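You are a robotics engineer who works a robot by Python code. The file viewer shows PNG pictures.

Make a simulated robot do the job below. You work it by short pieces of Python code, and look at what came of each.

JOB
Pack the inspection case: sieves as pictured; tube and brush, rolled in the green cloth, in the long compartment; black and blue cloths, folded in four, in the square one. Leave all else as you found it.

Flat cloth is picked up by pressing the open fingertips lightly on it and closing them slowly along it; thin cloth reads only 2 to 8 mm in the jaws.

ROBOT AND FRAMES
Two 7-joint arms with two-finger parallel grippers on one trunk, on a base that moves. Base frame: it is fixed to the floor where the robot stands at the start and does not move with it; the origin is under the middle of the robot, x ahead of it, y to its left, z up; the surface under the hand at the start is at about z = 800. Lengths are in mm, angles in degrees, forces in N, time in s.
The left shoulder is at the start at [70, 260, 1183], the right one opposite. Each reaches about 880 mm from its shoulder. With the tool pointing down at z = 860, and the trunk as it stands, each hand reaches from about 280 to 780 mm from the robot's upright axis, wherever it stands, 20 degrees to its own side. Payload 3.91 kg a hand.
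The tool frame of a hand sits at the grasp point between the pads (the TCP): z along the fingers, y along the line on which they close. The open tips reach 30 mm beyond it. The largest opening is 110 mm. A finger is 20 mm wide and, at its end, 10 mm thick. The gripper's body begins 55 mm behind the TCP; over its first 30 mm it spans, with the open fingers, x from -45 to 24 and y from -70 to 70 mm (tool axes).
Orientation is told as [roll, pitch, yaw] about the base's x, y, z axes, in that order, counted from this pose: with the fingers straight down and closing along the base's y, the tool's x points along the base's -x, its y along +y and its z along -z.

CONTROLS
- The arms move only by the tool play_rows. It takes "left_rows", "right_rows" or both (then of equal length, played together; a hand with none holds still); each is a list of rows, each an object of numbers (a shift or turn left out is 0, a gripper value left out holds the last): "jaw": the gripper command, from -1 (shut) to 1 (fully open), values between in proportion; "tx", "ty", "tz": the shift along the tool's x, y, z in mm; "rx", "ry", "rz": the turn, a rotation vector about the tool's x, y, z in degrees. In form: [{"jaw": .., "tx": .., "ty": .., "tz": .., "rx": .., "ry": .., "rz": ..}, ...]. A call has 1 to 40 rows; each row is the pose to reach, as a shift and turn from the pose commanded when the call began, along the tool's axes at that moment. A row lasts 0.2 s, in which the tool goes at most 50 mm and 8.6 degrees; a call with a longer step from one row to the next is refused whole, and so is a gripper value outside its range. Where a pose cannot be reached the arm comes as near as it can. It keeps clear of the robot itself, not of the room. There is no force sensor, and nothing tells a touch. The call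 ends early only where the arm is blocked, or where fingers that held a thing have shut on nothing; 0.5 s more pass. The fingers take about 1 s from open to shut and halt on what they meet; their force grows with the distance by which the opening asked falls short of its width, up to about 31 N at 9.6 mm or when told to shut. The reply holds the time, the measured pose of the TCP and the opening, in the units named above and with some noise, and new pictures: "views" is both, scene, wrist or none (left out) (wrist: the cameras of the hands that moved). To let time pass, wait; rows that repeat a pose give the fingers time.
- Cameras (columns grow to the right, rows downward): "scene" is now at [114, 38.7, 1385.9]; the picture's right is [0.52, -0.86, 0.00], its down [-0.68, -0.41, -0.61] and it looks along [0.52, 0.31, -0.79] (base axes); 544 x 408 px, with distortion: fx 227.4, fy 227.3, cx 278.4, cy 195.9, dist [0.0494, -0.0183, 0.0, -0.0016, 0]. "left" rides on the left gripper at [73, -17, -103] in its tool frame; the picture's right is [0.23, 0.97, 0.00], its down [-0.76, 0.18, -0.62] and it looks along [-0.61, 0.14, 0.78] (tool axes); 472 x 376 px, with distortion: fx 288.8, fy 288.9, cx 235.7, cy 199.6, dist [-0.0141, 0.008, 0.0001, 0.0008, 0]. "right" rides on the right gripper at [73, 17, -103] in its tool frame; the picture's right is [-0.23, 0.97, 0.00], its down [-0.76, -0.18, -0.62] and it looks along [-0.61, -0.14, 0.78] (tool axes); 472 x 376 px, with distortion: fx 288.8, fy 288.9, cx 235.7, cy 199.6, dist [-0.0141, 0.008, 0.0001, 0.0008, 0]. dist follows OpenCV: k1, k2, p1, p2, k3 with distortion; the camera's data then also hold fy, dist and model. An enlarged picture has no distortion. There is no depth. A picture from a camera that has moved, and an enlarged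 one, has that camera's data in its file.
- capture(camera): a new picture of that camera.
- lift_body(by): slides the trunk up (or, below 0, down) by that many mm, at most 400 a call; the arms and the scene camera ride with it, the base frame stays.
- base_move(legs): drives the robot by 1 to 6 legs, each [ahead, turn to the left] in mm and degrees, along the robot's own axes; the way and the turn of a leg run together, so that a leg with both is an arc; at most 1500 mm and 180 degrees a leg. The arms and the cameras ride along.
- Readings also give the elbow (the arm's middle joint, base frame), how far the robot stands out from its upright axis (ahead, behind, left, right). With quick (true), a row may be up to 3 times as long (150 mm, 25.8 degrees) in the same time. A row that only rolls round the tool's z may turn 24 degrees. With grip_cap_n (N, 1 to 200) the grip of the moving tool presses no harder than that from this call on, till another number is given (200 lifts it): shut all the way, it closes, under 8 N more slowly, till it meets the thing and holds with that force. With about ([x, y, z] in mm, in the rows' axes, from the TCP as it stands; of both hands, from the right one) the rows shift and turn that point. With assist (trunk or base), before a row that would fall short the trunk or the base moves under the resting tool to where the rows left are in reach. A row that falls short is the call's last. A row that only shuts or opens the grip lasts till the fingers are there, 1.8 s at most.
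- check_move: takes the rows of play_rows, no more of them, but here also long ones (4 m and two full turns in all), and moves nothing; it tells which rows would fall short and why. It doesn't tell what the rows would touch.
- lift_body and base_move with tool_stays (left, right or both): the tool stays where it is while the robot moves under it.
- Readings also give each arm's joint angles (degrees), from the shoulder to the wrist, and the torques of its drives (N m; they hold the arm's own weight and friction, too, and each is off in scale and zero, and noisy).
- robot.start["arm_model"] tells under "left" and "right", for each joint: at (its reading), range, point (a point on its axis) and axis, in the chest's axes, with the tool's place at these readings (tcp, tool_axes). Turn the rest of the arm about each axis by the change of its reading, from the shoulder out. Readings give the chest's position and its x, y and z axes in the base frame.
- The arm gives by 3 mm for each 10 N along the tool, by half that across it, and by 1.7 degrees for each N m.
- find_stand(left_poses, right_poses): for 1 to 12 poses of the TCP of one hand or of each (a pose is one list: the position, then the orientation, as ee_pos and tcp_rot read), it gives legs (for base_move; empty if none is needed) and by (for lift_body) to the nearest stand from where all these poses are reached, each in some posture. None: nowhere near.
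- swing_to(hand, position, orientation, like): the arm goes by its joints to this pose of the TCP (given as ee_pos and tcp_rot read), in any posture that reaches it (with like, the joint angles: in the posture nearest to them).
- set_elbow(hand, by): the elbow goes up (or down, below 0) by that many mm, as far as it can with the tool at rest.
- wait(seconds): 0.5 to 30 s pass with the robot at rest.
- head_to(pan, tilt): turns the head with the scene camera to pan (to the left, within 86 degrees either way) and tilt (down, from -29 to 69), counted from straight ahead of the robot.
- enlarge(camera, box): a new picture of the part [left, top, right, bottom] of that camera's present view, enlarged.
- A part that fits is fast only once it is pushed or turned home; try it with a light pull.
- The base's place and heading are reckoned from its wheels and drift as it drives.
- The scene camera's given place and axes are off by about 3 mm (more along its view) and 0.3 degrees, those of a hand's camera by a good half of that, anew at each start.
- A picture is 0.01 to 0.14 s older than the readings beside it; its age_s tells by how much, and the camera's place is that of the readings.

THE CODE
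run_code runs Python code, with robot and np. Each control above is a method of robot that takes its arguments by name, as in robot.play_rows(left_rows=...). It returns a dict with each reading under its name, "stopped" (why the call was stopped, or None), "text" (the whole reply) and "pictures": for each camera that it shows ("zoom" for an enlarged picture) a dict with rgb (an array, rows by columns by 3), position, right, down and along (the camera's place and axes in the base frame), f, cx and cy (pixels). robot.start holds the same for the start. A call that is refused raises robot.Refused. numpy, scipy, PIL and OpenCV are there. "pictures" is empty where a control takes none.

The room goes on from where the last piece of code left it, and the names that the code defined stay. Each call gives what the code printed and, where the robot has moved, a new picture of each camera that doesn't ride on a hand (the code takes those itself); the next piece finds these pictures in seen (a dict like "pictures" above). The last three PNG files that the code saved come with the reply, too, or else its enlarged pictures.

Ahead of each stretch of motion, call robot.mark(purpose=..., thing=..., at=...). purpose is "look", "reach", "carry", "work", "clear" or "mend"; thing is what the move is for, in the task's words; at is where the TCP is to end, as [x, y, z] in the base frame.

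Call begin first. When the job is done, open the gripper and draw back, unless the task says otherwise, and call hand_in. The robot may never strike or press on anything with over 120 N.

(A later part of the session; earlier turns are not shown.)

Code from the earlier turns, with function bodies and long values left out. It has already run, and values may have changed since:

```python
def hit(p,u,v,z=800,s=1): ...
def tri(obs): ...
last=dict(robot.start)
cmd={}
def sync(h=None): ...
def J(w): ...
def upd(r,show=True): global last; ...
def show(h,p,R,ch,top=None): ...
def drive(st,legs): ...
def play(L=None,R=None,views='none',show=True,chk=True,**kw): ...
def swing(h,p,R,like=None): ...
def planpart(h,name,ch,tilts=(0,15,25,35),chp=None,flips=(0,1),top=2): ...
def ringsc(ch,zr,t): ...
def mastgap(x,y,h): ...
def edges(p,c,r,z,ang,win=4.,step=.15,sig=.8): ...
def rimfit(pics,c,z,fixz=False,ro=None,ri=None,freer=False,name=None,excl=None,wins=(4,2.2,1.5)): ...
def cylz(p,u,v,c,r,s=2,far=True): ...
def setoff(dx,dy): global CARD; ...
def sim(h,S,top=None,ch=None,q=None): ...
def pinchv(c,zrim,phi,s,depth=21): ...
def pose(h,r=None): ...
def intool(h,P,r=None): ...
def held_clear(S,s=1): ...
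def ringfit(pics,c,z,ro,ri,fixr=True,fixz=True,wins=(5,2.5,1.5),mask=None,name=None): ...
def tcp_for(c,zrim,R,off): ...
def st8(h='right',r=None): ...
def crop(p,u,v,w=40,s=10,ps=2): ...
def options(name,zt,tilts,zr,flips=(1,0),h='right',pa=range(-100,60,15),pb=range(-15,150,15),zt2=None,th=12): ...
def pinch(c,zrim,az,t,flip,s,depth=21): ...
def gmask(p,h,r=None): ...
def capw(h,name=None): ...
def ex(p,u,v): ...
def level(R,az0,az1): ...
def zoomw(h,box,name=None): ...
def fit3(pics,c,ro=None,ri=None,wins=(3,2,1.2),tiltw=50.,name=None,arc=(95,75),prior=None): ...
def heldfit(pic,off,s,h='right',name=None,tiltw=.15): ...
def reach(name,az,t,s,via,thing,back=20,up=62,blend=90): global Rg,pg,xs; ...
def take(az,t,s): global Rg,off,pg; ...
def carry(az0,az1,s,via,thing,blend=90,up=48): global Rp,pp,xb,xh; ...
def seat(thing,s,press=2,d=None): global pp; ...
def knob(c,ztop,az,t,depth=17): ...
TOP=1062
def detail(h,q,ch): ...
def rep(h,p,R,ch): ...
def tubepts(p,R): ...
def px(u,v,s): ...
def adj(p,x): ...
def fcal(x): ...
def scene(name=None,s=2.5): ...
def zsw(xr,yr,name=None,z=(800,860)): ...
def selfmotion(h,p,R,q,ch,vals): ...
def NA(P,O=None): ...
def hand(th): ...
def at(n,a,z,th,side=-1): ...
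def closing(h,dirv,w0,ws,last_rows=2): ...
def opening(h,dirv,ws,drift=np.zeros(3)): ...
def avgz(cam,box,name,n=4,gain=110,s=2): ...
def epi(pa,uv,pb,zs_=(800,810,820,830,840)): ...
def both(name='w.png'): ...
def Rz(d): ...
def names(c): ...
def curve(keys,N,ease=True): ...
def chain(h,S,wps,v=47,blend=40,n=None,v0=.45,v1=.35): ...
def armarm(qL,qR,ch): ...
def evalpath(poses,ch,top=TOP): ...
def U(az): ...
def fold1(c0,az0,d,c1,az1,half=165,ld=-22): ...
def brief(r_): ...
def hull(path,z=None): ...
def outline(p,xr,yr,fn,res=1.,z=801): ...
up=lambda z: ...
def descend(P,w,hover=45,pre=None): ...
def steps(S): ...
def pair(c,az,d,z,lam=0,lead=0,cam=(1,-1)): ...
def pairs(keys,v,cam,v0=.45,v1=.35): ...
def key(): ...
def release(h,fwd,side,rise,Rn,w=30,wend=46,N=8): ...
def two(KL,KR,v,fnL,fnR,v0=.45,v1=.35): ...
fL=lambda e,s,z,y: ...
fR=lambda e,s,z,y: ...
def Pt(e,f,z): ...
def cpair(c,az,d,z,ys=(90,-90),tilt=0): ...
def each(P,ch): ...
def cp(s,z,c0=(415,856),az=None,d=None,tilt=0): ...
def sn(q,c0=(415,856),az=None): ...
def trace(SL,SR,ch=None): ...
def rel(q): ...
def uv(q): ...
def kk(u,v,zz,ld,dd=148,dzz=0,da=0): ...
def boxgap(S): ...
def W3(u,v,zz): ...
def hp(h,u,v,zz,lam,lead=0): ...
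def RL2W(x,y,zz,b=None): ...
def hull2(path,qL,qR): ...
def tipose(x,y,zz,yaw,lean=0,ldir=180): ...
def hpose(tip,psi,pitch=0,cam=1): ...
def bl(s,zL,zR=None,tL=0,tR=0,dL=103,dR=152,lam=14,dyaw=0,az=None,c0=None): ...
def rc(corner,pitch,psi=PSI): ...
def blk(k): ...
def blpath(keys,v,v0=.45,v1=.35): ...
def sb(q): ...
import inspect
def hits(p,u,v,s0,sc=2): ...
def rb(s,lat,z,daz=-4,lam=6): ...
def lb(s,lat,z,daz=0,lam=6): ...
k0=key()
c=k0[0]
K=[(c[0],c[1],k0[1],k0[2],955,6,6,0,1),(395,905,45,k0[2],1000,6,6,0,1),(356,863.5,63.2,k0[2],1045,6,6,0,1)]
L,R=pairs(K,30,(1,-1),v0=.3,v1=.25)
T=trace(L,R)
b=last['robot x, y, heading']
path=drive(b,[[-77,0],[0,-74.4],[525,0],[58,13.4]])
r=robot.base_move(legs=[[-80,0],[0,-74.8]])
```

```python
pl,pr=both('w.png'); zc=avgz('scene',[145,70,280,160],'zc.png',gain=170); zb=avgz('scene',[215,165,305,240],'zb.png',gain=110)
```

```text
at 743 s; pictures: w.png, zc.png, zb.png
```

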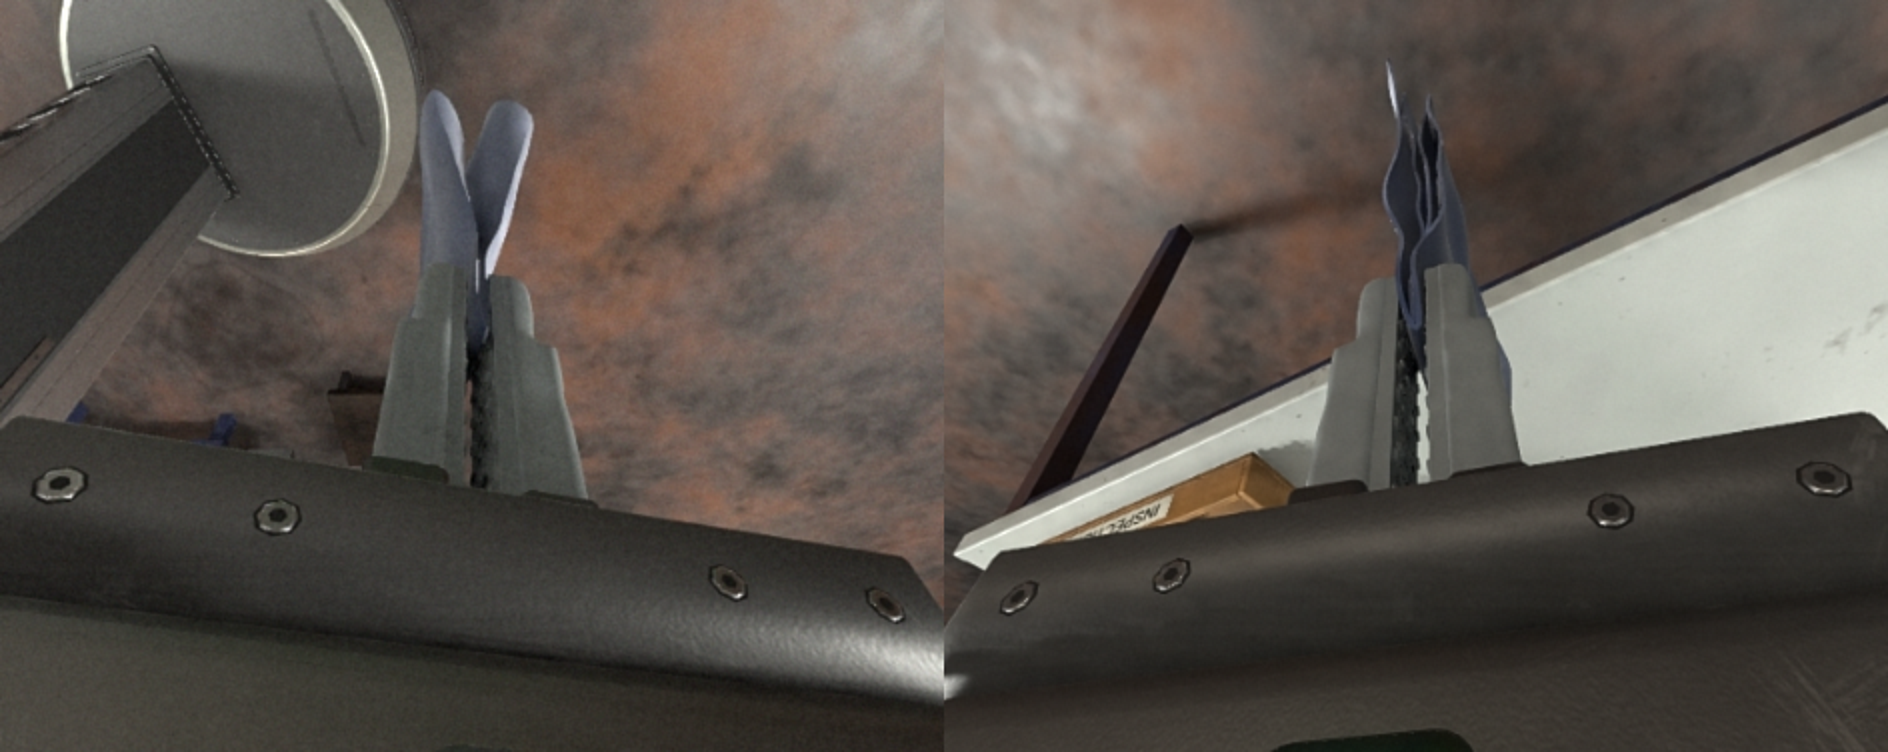

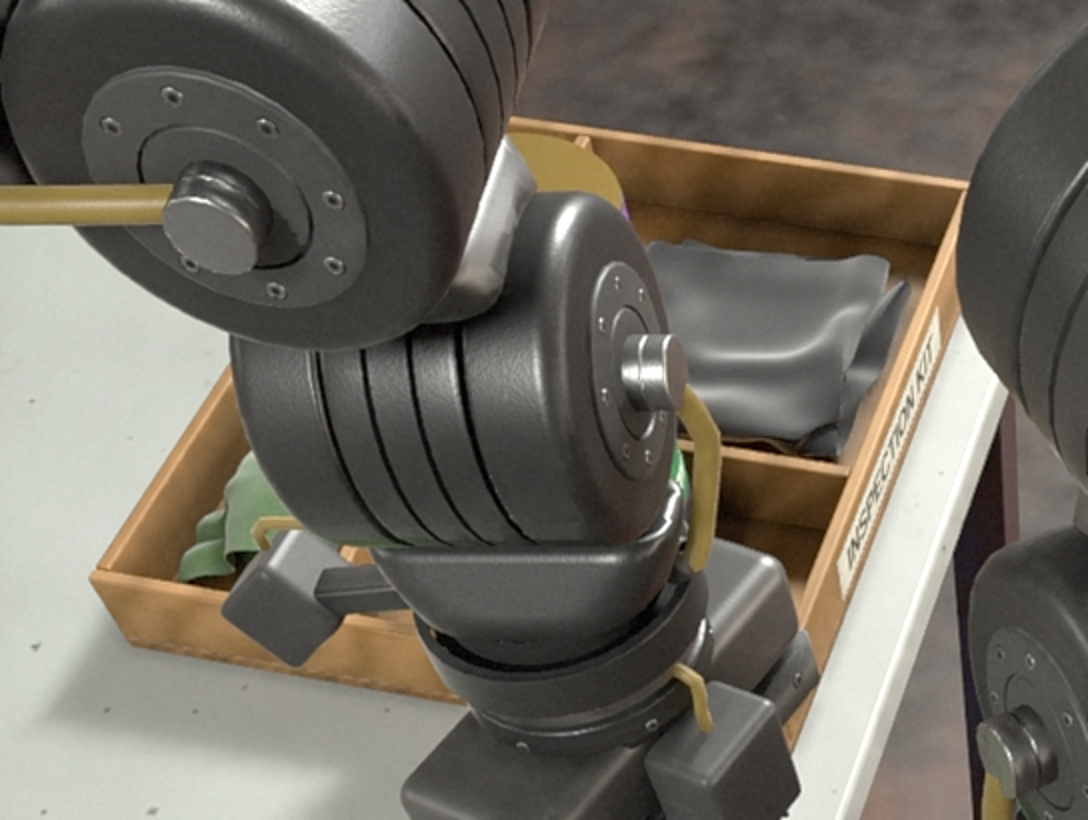

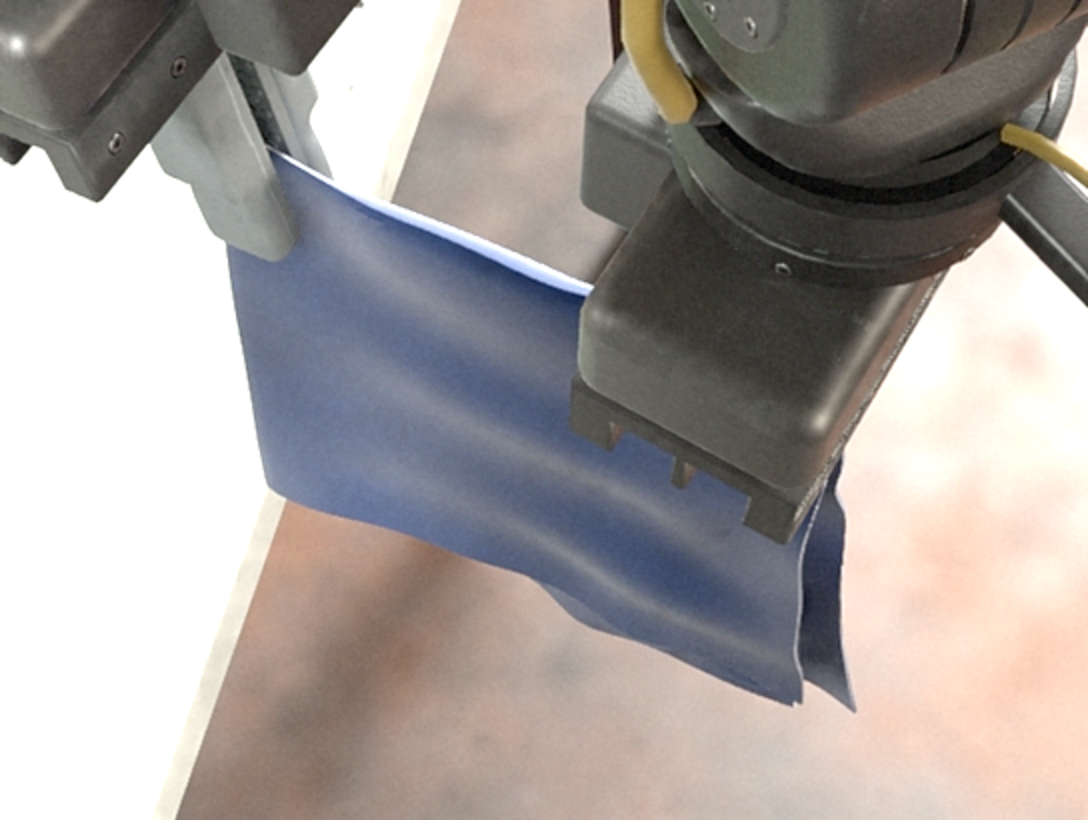

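```python
for nm,uv_ in [('inner -u,-v',(958,190)),('outer far +v',(91,577)),('inner -u,+v',(850,468)),('inner +u,-v',(592,142))]: print(nm,hit(zc,*uv_,850,2))
print('lid edge',hit(zc,622,200,1036,2),hit(zc,560,137,1036,2))
b=last['robot x, y, heading']
for legs in ([[530,0],[60,14]],[[535,-1],[62,15]]):
    path=drive(b,legs); print(hull(path))
```

```text
inner -u,-v [ 254.6 -225.4  850. ]
outer far +v [568.2 190.  850. ]
inner -u,+v [234.8   6.2 850. ]
inner +u,-v [ 475.1 -203.1  850. ]
lid edge [ 293.    70.6 1036. ] [ 335.8   39.4 1036. ]
  -> 23 289 -73
  -> 47 234 -59
{'lcard': 379, 'lstack': 107, 'lstackH': 72, 'llow': 275, 'lchest': 226, 'rcard': 559, 'rstack': 170, 'rstackH': 114, 'rlow': 99, 'rchest': 152, 'mast': 67}
  -> 20 283 -74
  -> 44 226 -59
{'lcard': 384, 'lstack': 110, 'lstackH': 77, 'llow': 275, 'lchest': 226, 'rcard': 566, 'rstack': 177, 'rstackH': 121, 'rlow': 99, 'rchest': 152, 'mast': 69}
at 743 s; pictures: none, as the robot has not moved
```

```python
r=robot.base_move(legs=[[535,0],[60,14]]); upd(r); sync(); print(r['stopped'])
ps=scene('s.png',2.5); pl,pr=both('w.png')
```

```text
t 748.1 stopped None
  left [385.0, -93.8, 1073.9] [-0.3, -6.2, -176.8] w 4.4 elb [597.0, 44.0, 1394.0] q [99.3, 21.0, -104.7, 116.9, -70.4, 5.4, 66.9]
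  right [246.4, -103.5, 1074.7] [0.1, -5.9, 3.3] w 4.8 elb [89.0, -285.0, 1414.0] q [102.1, 1.1, -105.0, 122.4, -68.0, -2.4, 148.6]
  chest [57.4, 216.3, 1343.0] base [56.6, 215.0, -58.2]
None
at 749 s; pictures: scene, s.png, w.png
```

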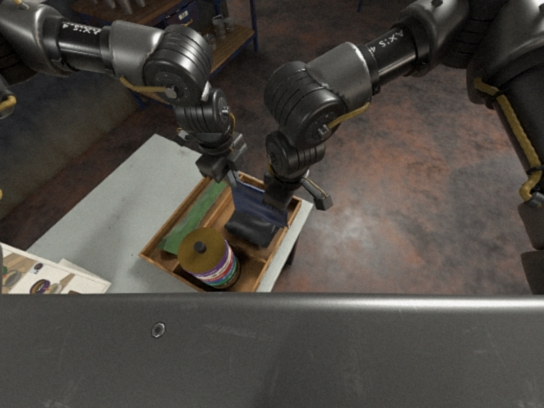

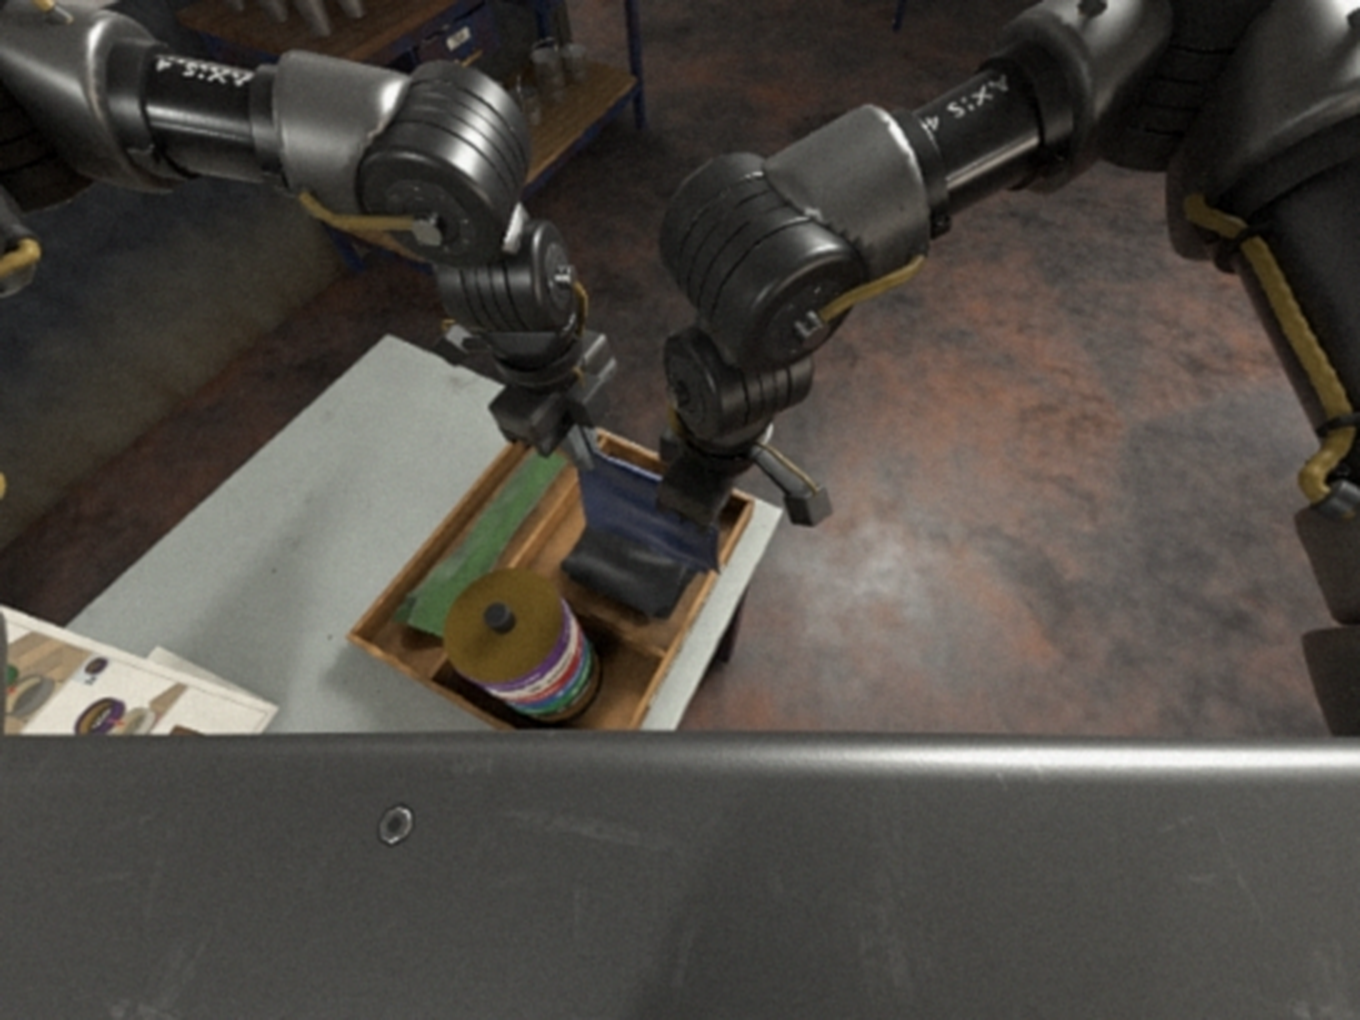

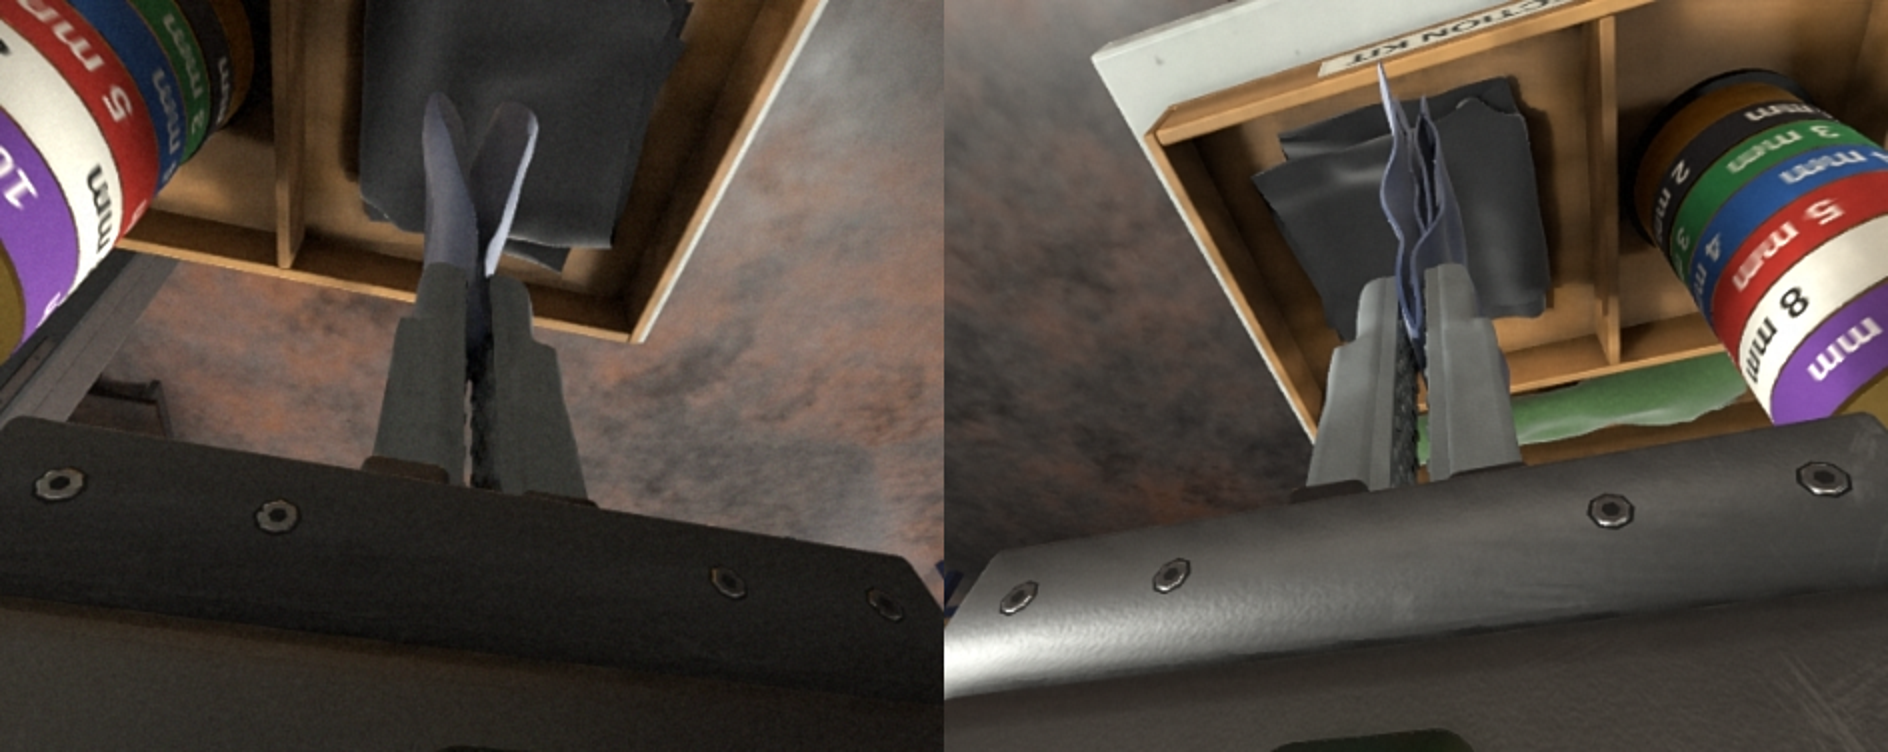

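```python
zc=avgz('scene',[165,160,320,295],'zc.png',gain=130)
print('L',hit(pl,286,266,850,2),hit(pl,628,333,850,2))
print('R',hit(pr,1166-944,144,850,2),hit(pr,1602-944,20,850,2),hit(pr,1611-944,360,850,2))
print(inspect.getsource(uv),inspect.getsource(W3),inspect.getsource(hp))
```

```text
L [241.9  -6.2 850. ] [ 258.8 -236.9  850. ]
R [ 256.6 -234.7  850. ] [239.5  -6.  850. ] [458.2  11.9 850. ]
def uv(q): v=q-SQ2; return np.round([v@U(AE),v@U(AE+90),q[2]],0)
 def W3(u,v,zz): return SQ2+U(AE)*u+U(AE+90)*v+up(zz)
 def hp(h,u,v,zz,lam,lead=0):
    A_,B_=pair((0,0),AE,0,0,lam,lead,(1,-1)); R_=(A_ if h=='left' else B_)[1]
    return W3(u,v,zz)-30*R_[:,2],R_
at 749 s; pictures: zc.png
```

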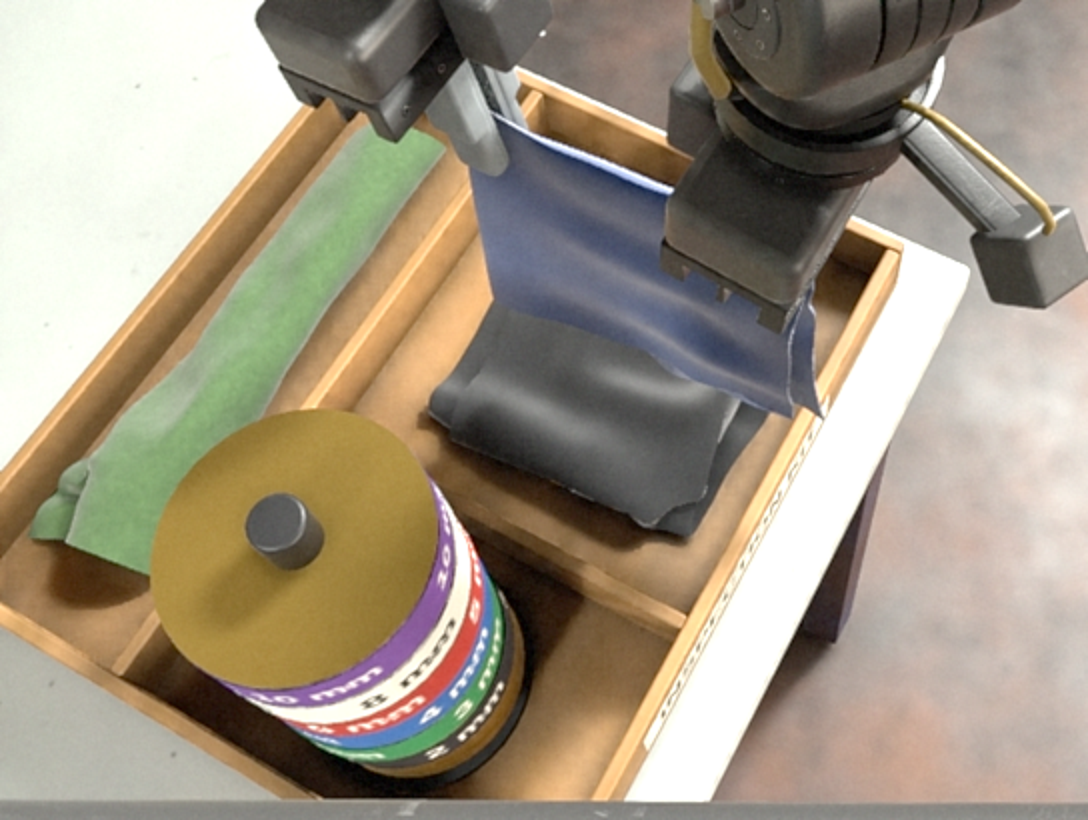

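```python
print('knob',hit(zc,276,522,1059,2))
E=np.array([hit(zc,*p,1036,2) for p in [(152,570),(190,465),(300,409),(400,440),(440,540),(390,645),(280,690),(195,660)]])
A=np.c_[2*E[:,:2],np.ones(len(E))]; sol=np.linalg.lstsq(A,(E[:,:2]**2).sum(1),rcond=None)[0]; print('lid',sol[:2],np.sqrt(sol[2]+sol[:2]@sol[:2]))
print('corners',hit(zc,887,251,850,2),hit(zc,686,622,850,2),hit(zc,541,95,850,2))
print(key(),[uv(cmd[h][0]+30*cmd[h][1][:,2]) for h in ('left','right')])
for nm,o in [('outer right flap, open end',[(zc,823,417,2),(pr,1381-944,62,2)]),('left flap open end',[(zc,790,418,2),(pr,1424-944,96,2)]),('left flap fold end',[(zc,494,301,2),(pl,436,93,2)])]:
    X,e=tri(o); print(nm,uv(X),e)
for nm,o in [('black +v near',[(zc,690,535,2),(pr,1507-944,77,2)]),('black +v far',[(zc,430,412,2),(pr,1545-944,315,2)])]:
    X,e=tri(o); print(nm,uv(X),e)
for p_,uvs in ((pr,[(1253-944,175),(1281-944,137),(1528-944,120),(1340-944,335)]),(pl,[(611,246),(560,270),(364,195),(685,38)])):
    print([uv(hit(p_,*q,816,2))[:2] for q in uvs])
```

```text
knob [ 344.    81.9 1059. ]
lid [343.1  81.6] 52.27140760311426
corners [ 256.4 -234.9  850. ] [238.   -3.3 850. ] [ 484.1 -216.9  850. ]
(array([315.6, -98.5,   0. ]), np.float64(4.08456825264662), np.float64(132.61755139653687), np.float64(1044.0758799080936), np.float64(0.7830810289506189)) [array([  21.,   16., 1044.]), array([-112.,   16., 1045.])]
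outer right flap, open end [-136.   12.  907.] [0.7, 0.7]
left flap open end [-125.   26.  926.] [0.4, 0.4]
left flap fold end [ 33.  37. 922.] [1.8, 1.8]
black +v near [-90.  70. 816.] [0.4, 0.4]
black +v far [ 69.  76. 824.] [2.5, 2.5]
[array([-75., -90.]), array([-92., -64.]), array([-65.,  79.]), array([ 56., -79.])]
[array([-69., -94.]), array([-95., -66.]), array([-71.,  73.]), array([ 54., -86.])]
at 749 s; pictures: none, as the robot has not moved
```

```python
SQ2=np.array([360.5,-111.5,0]); AE=4.4; RING=np.array([343.3,81.7]); setoff(8,2)
print(type(RING), RING)
D=132.8
k0=key(); c=k0[0]
K=[(c[0],c[1],k0[1],k0[2],k0[3],6,6,0,k0[4])]+[kk(u,v,z,ld,D,1) for u,v,z,ld in [(-20,-70,1022,-3),(0,-165,1002,-8),(4,-196,975,-12),(4,-188,944,-12),(4,-135,926,-12),(4,-75,906,-12),(4,-30,882,-10),(4,0,862,-8),(4,22,848,-6)]]
L,R=pairs(K,26,(1,-1),v0=.3,v1=.3)
T=trace(L,R); print(len(L),min(t[0] for t in T),max(t[1] for t in T),max(t[2] for t in T),[t[4][6] for t in T])
print(sim('left',L,TOP),sim('right',R,TOP),boxgap(L),boxgap(R))
REL=[(40,835,-3,13),(44,835,-3,22),(48,837,-1,30),(54,845,2,32),(60,860,6,32),(62,880,9,32),(56,902,10,36),(40,922,8,40),(22,936,5,44)]
for v,z,ld,w in REL:
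    q=kk(4,v,z,ld,D); a,b_=pair(q[:2],AE,D,z,6,ld,(1,-1)); print((v,z,ld),boxgap([a+(0,)]),boxgap([b_+(0,)]),end='; ')
```

```text
<class 'numpy.ndarray'> [343.3  81.7]
22 61 0.2 0.2 [146, 143, 138, 133, 128, 124, 120, 116, 112, 110, 109, 110, 114, 118, 121, 125, 128, 130, 131, 132, 132, 132]
{'card': 266, 'stack': 68, 'stackH': 46, 'low': 73, 'chest': 232, 'margin': 14, 'err': np.float64(0.2), 'q': [78, 26, -118, 103, -51, -17, 45]} {'card': 433, 'stack': 62, 'stackH': 41, 'low': 74, 'chest': 158, 'margin': 13, 'err': np.float64(0.2), 'q': [78, -10, -121, 95, -62, -22, 132]} 52 45
(40, 835, -3) 42 36; (44, 835, -3) 39 32; (48, 837, -1) 38 31; (54, 845, 2) 37 30; (60, 860, 6) 37 30; (62, 880, 9) 39 33; (56, 902, 10) 46 40; (40, 922, 8) 57 51; (22, 936, 5) 68 64;
at 749 s; pictures: none, as the robot has not moved
```

```python
robot.mark(purpose='carry',thing='blue cloth',at=R[-1][0].round().tolist())
play(L,R); pl,pr=both('w.png'); zc=avgz('scene',[195,160,320,275],'zc.png',gain=130)
```

```text
t 753.8 stopped None
  left [432.2, -81.3, 877.6] [5.9, -5.9, -176.2] w 4.4 elb [616.0, 77.9, 1257.0] q [78.0, 26.0, -116.9, 102.7, -51.8, -17.3, 44.4]
  right [293.3, -91.7, 878.7] [-5.9, -6.0, 5.0] w 4.8 elb [141.0, -234.0, 1254.0] q [78.4, -10.3, -120.8, 95.1, -61.8, -22.3, 132.0]
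  chest [57.9, 215.9, 1343.9] base [56.6, 215.0, -58.2]
at 754 s; pictures: scene, w.png, zc.png
```

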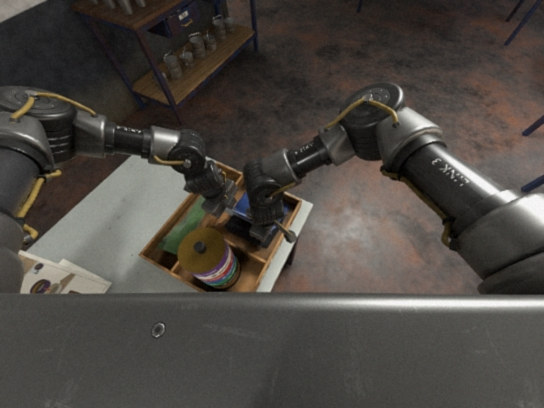

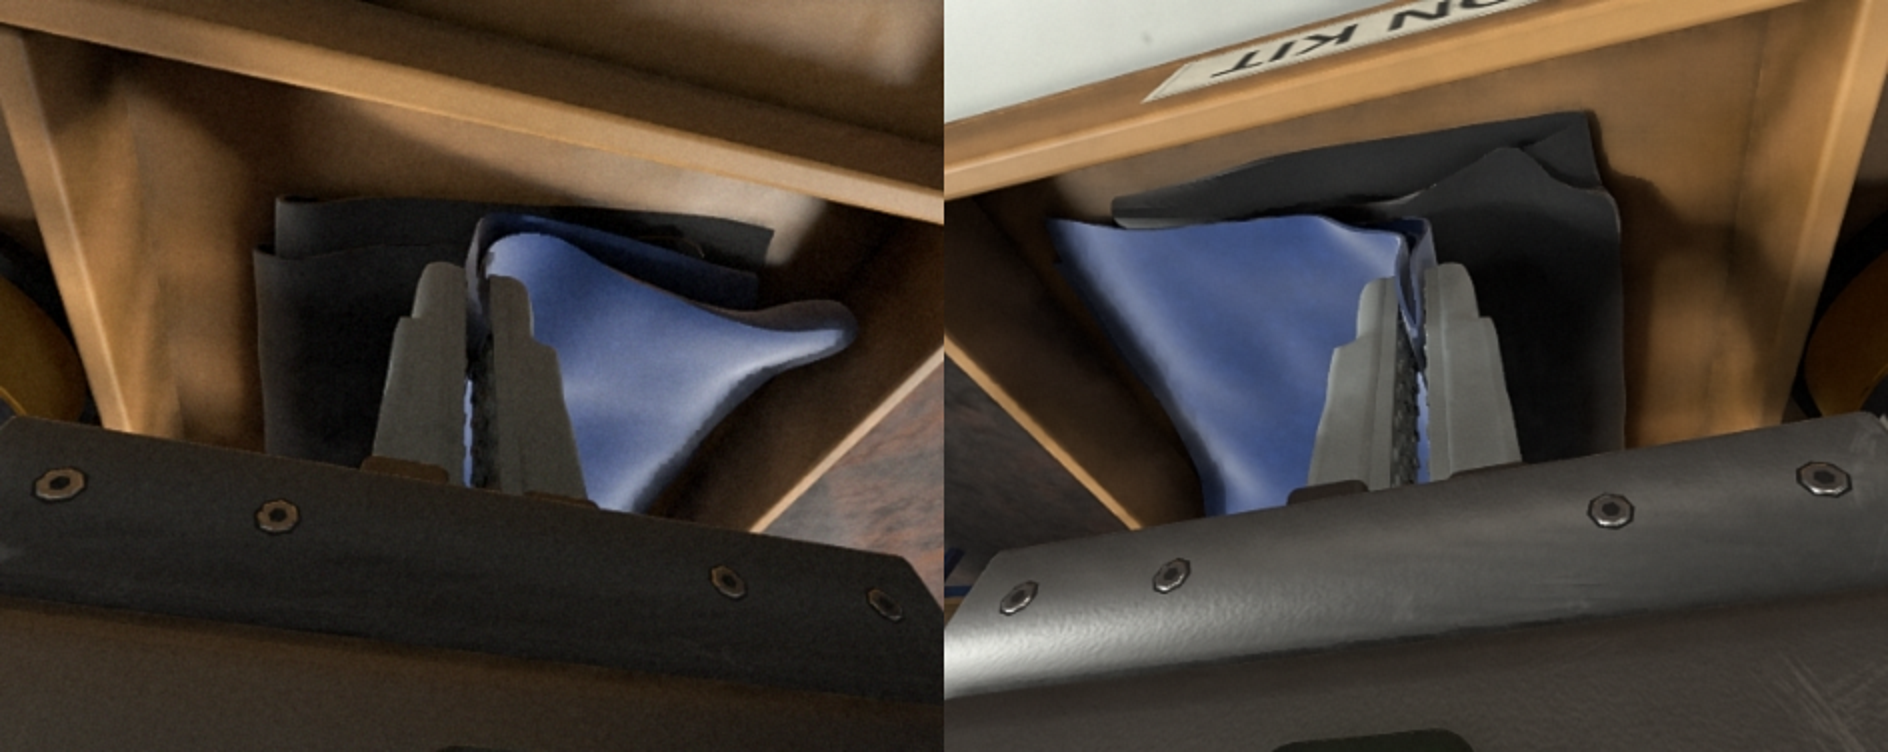

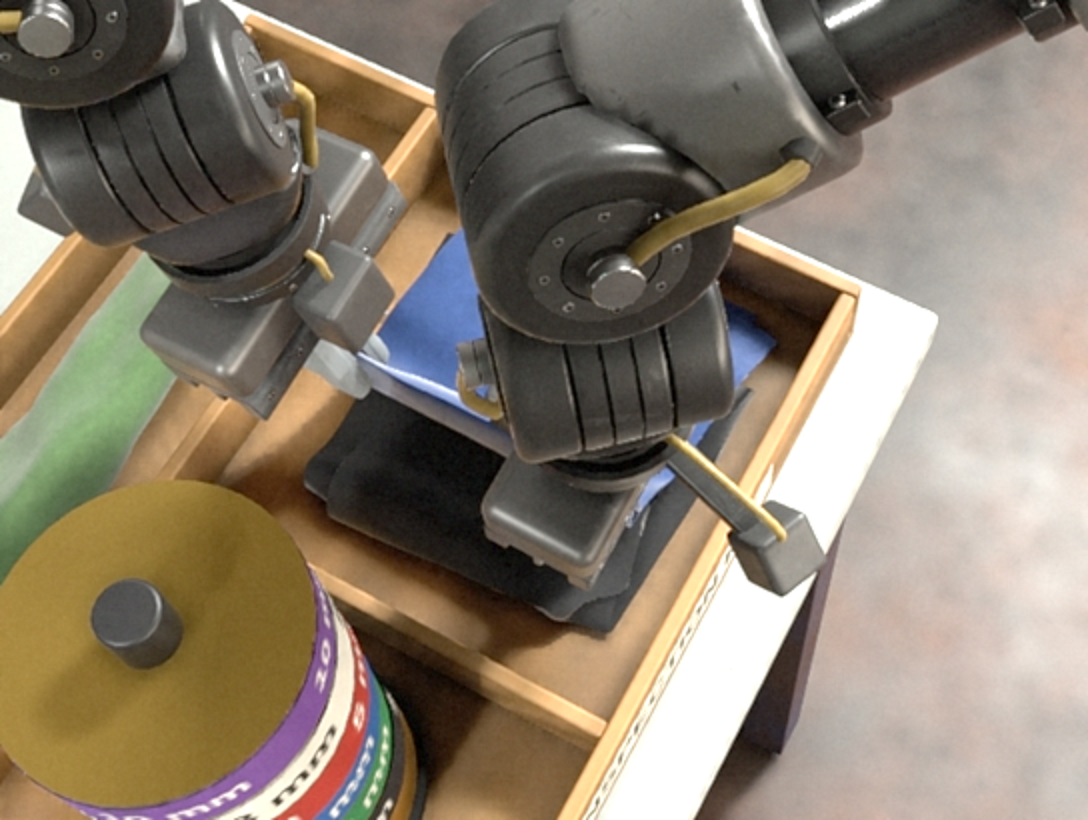

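```python
X,e=tri([(pr,1048-944,219,2),(zc,775,342,2)]); print('top open corner',uv(X),e)
print('R',[uv(hit(pr,*q,z,2)) for q,z in (((1048-944,219),816),((1055-944,262),812),((1320-944,217),822),((1210-944,510),818))])
print('L',[uv(hit(pl,*q,z,2)) for q,z in (((855,325),820),((757,272),816),((757,305),816),((640,505),820),((485,215),820),((772,230),810))])
zl=avgz('left',[220,80,460,270],'zl.png',gain=100); zr=avgz('right',[30,70,270,260],'zr.png',gain=110)
```

```text
top open corner [-89. -97. 810.] [0.3, 0.3]
R [array([-91., -91., 816.]), array([ -75., -103.,  812.]), array([-78.,  -4., 822.]), array([  64., -115.,  818.])]
L [array([  66., -122.,  820.]), array([ 78., -76., 816.]), array([ 66., -84., 816.]), array([-49., -93., 820.]), array([ 82.,  17., 820.]), array([ 90., -77., 810.])]
at 754 s; pictures: zl.png, zr.png
```

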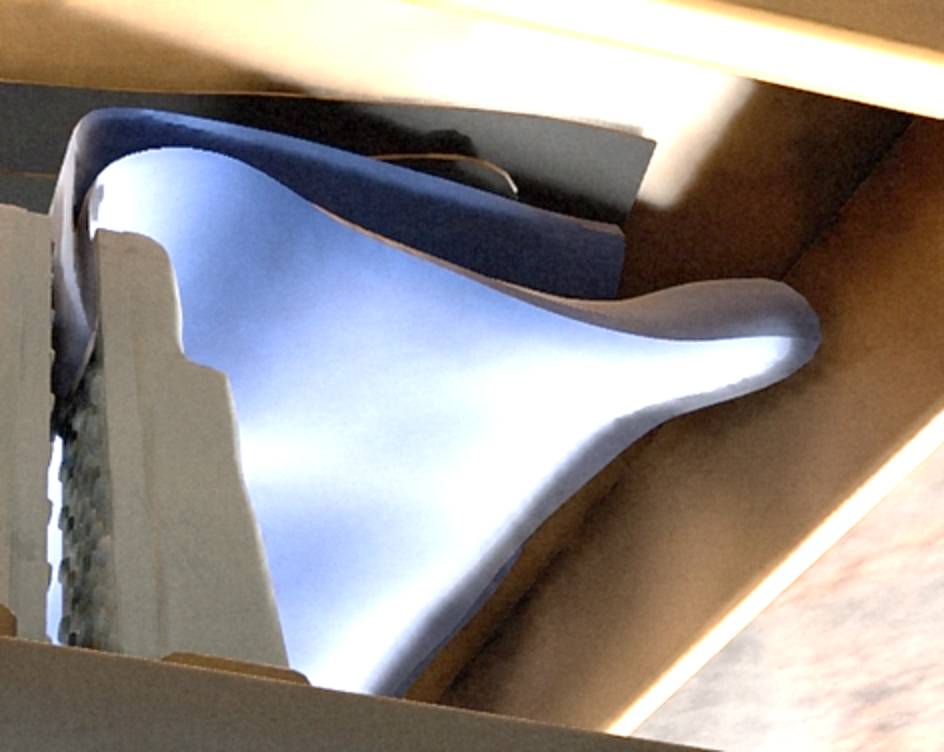

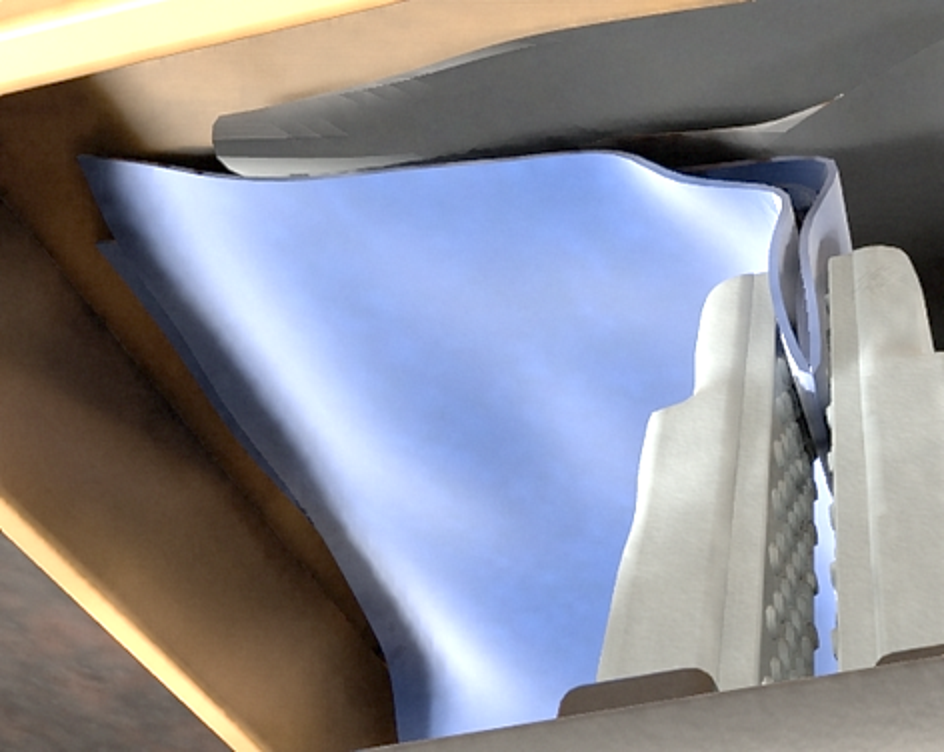

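```python
def k2(u,v,z,ld,lam,dzz=1,da=0,d=D):
    q=SQ2+U(AE)*u+U(AE+90)*v; return (q[0],q[1],AE+da,d,z,lam,lam,ld,dzz)
K=[k2(4,22,848,-6,6),k2(4,36,839,-4,7,1,1),k2(4,49,832,-2,9,0,1.5)]
L,R=pairs(K,8,(1,-1),v0=.3,v1=.3)
print(len(L),sim('left',L,TOP),sim('right',R,TOP),boxgap(L),boxgap(R))
robot.mark(purpose='carry',thing='blue cloth',at=R[-1][0].round().tolist())
play(L,R); pl,pr=both('w.png'); zc=avgz('scene',[195,160,320,275],'zc.png',gain=130)
```

```text
7 {'card': 245, 'stack': 63, 'stackH': 30, 'low': 60, 'chest': 216, 'margin': 30, 'err': np.float64(0.1), 'q': [76, 28, -117, 102, -51, -14, 44]} {'card': 423, 'stack': 59, 'stackH': 28, 'low': 60, 'chest': 142, 'margin': 13, 'err': np.float64(0.1), 'q': [75, -9, -121, 96, -56, -25, 128]} 36 33
t 755.6 stopped None
  left [431.3, -54.2, 861.1] [2.1, -9.3, -174.5] w 4.4 elb [622.0, 92.0, 1248.0] q [76.3, 28.1, -118.3, 102.5, -49.7, -13.8, 43.5]
  right [290.3, -69.3, 862.3] [-1.9, -8.9, 6.1] w 5.2 elb [130.0, -238.0, 1234.0] q [75.2, -8.5, -121.0, 96.1, -56.7, -24.6, 128.0]
  chest [57.8, 215.8, 1343.9] base [56.6, 215.0, -58.2]
at 756 s; pictures: scene, w.png, zc.png
```

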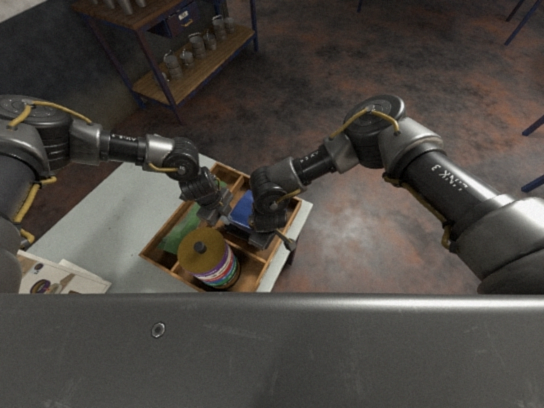

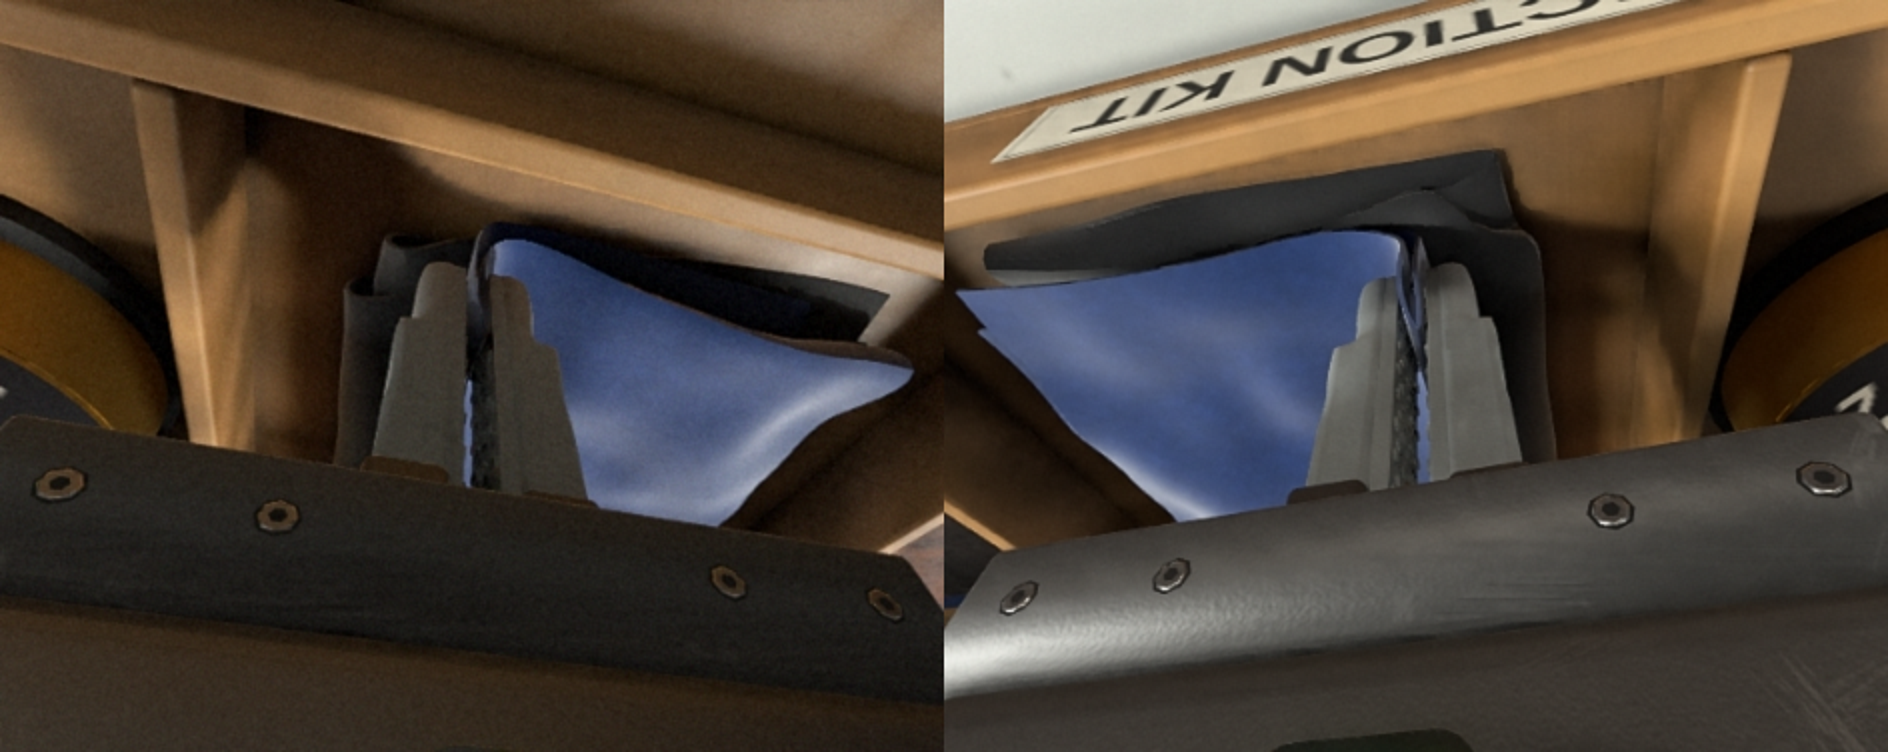

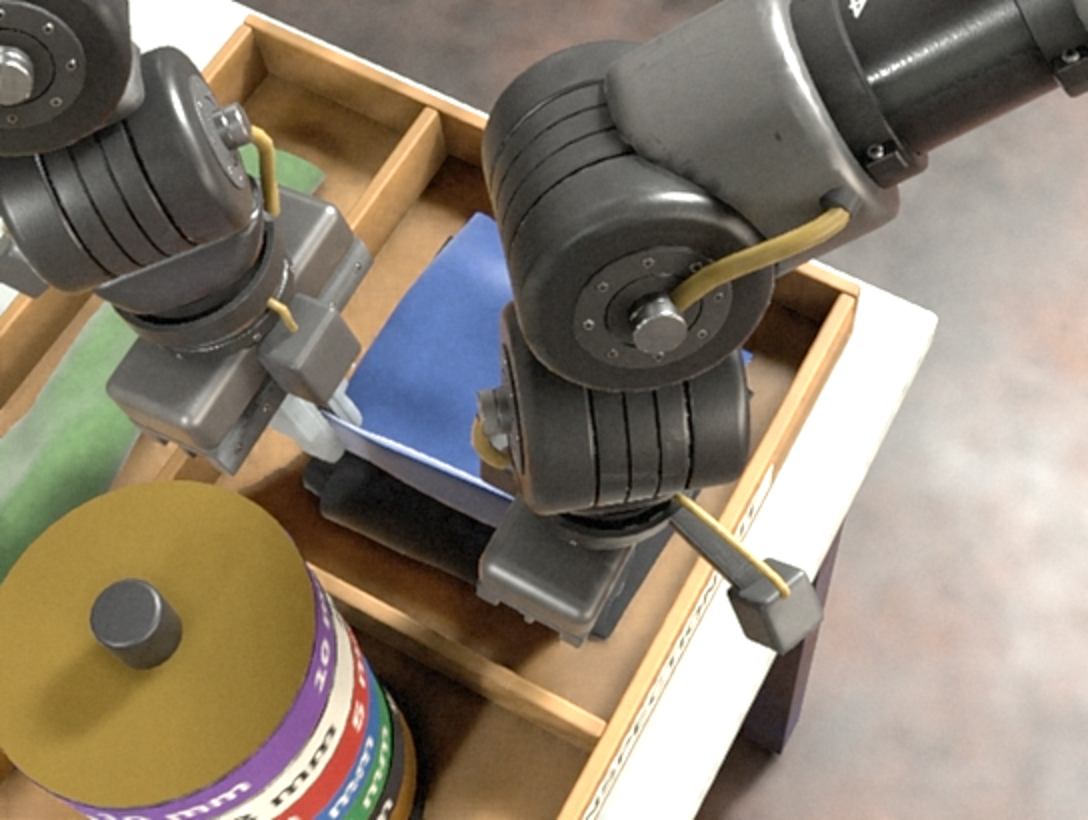

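```python
X,e=tri([(pr,956-944,292,2),(zc,753,355,2)]); print('top open corner',uv(X),e)
X,e=tri([(pl,912,368,2),(zc,480,213,2)]); print('top fold corner',uv(X),e)
print('bottom flap fold corner',uv(hit(pl,808,300,816,2)),'inner top open',uv(hit(pr,978-944,332,813,2)))
REL=[(50,832,-2,9,13),(54,832,-2,10,22),(58,834,0,10,30),(63,842,3,11,32),(68,857,7,11,32),(70,876,10,11,32),(63,898,11,11,36),(45,922,9,10,40),(22,945,6,9,44),(5,962,3,8,46)]
L=[];R=[]
for v,z,ld,lam,w in REL:
    q=k2(4,v,z,ld,lam,0,1.5); a,b_=pair(q[:2],q[2],D,z,lam,ld,(1,-1)); L.append(a+(J(w),)); R.append(b_+(J(w),)); print((v,z,ld),boxgap([L[-1]]),boxgap([R[-1]]),end='; ')
print(); print(sim('left',L,TOP),sim('right',R,TOP))
```

```text
top open corner [-85. -80. 821.] [0.4, 0.4]
top fold corner [ 75. -87. 825.] [1.2, 1.2]
bottom flap fold corner [ 85. -48. 816.] inner top open [-65. -94. 813.]
(50, 832, -2) 35 32; (54, 832, -2) 33 30; (58, 834, 0) 33 29; (63, 842, 3) 33 30; (68, 857, 7) 35 31; (70, 876, 10) 37 34; (63, 898, 11) 44 41; (45, 922, 9) 55 53; (22, 945, 6) 70 69; (5, 962, 3) 82 81; 
{'card': 242, 'stack': 61, 'stackH': 27, 'low': 60, 'chest': 212, 'margin': 20, 'err': np.float64(0.1), 'q': [92, 24, -113, 105, -64, 3, 54]} {'card': 421, 'stack': 58, 'stackH': 24, 'low': 60, 'chest': 137, 'margin': 14, 'err': np.float64(0.1), 'q': [91, -1, -111, 106, -62, -8, 131]}
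at 756 s; pictures: none, as the robot has not moved
```

```python
zl=avgz('left',[220,80,470,270],'zl.png',n=8,gain=60); zr=avgz('right',[0,70,250,260],'zr.png',n=6,gain=80)
```

```text
at 756 s; pictures: zl.png, zr.png
```

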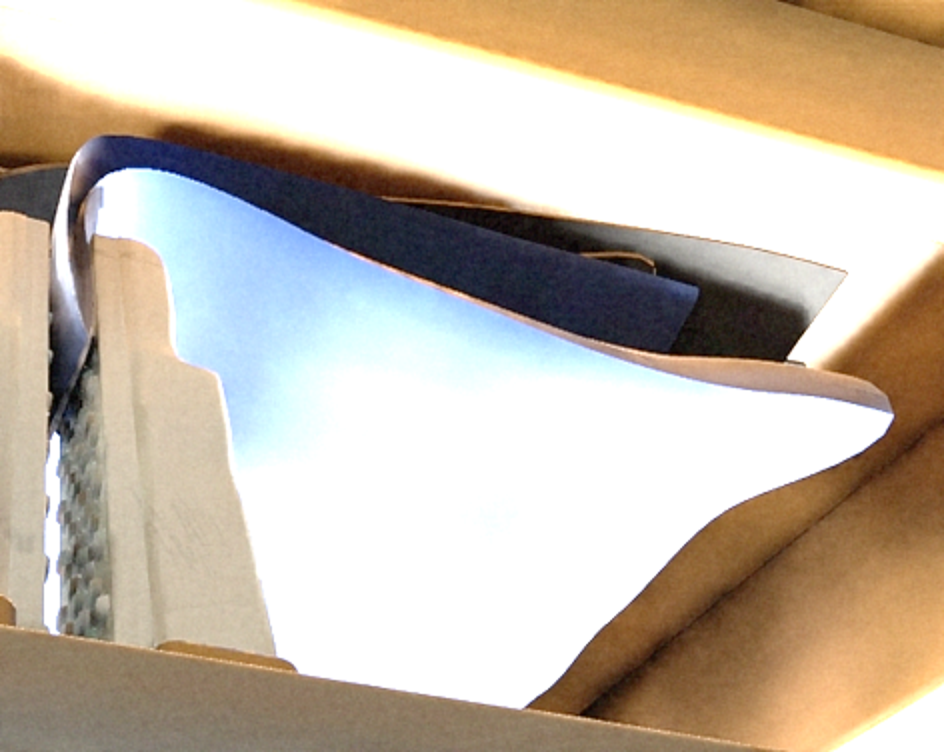

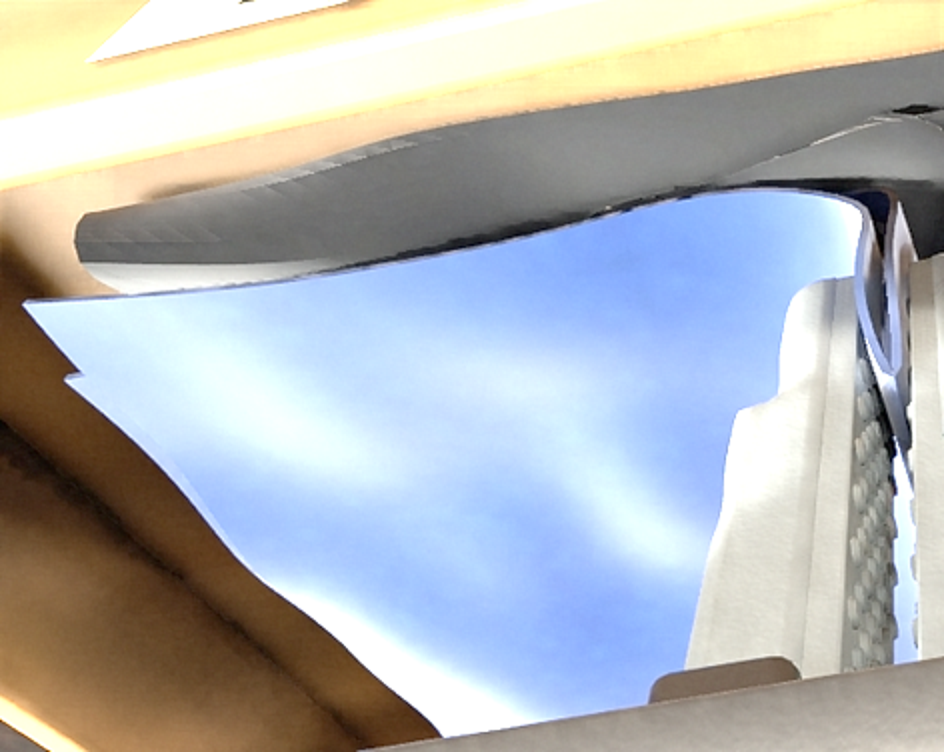

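```python
print([uv(hit(zl,697,290,z,2)) for z in (814,818,822)])
robot.mark(purpose='clear',thing='blue cloth',at=R[-1][0].round().tolist())
play(L,R); pl,pr=both('w.png'); zc=avgz('scene',[195,160,320,275],'zc.png',gain=130)
```

```text
[array([ 82., -51., 814.]), array([ 85., -48., 818.]), array([ 87., -44., 822.])]
t 758.3 stopped None
  left [435.7, -100.6, 991.7] [-3.1, -8.0, -173.8] w 46.6 elb [612.0, 57.0, 1345.0] q [92.1, 23.9, -112.8, 104.5, -63.7, 3.7, 53.8]
  right [294.8, -115.2, 991.4] [3.3, -7.8, 5.5] w 47.0 elb [101.0, -284.0, 1338.0] q [90.8, -0.6, -110.5, 105.8, -61.9, -7.4, 130.7]
  chest [58.4, 216.2, 1343.3] base [56.6, 215.0, -58.2]
at 758 s; pictures: scene, w.png, zc.png
```

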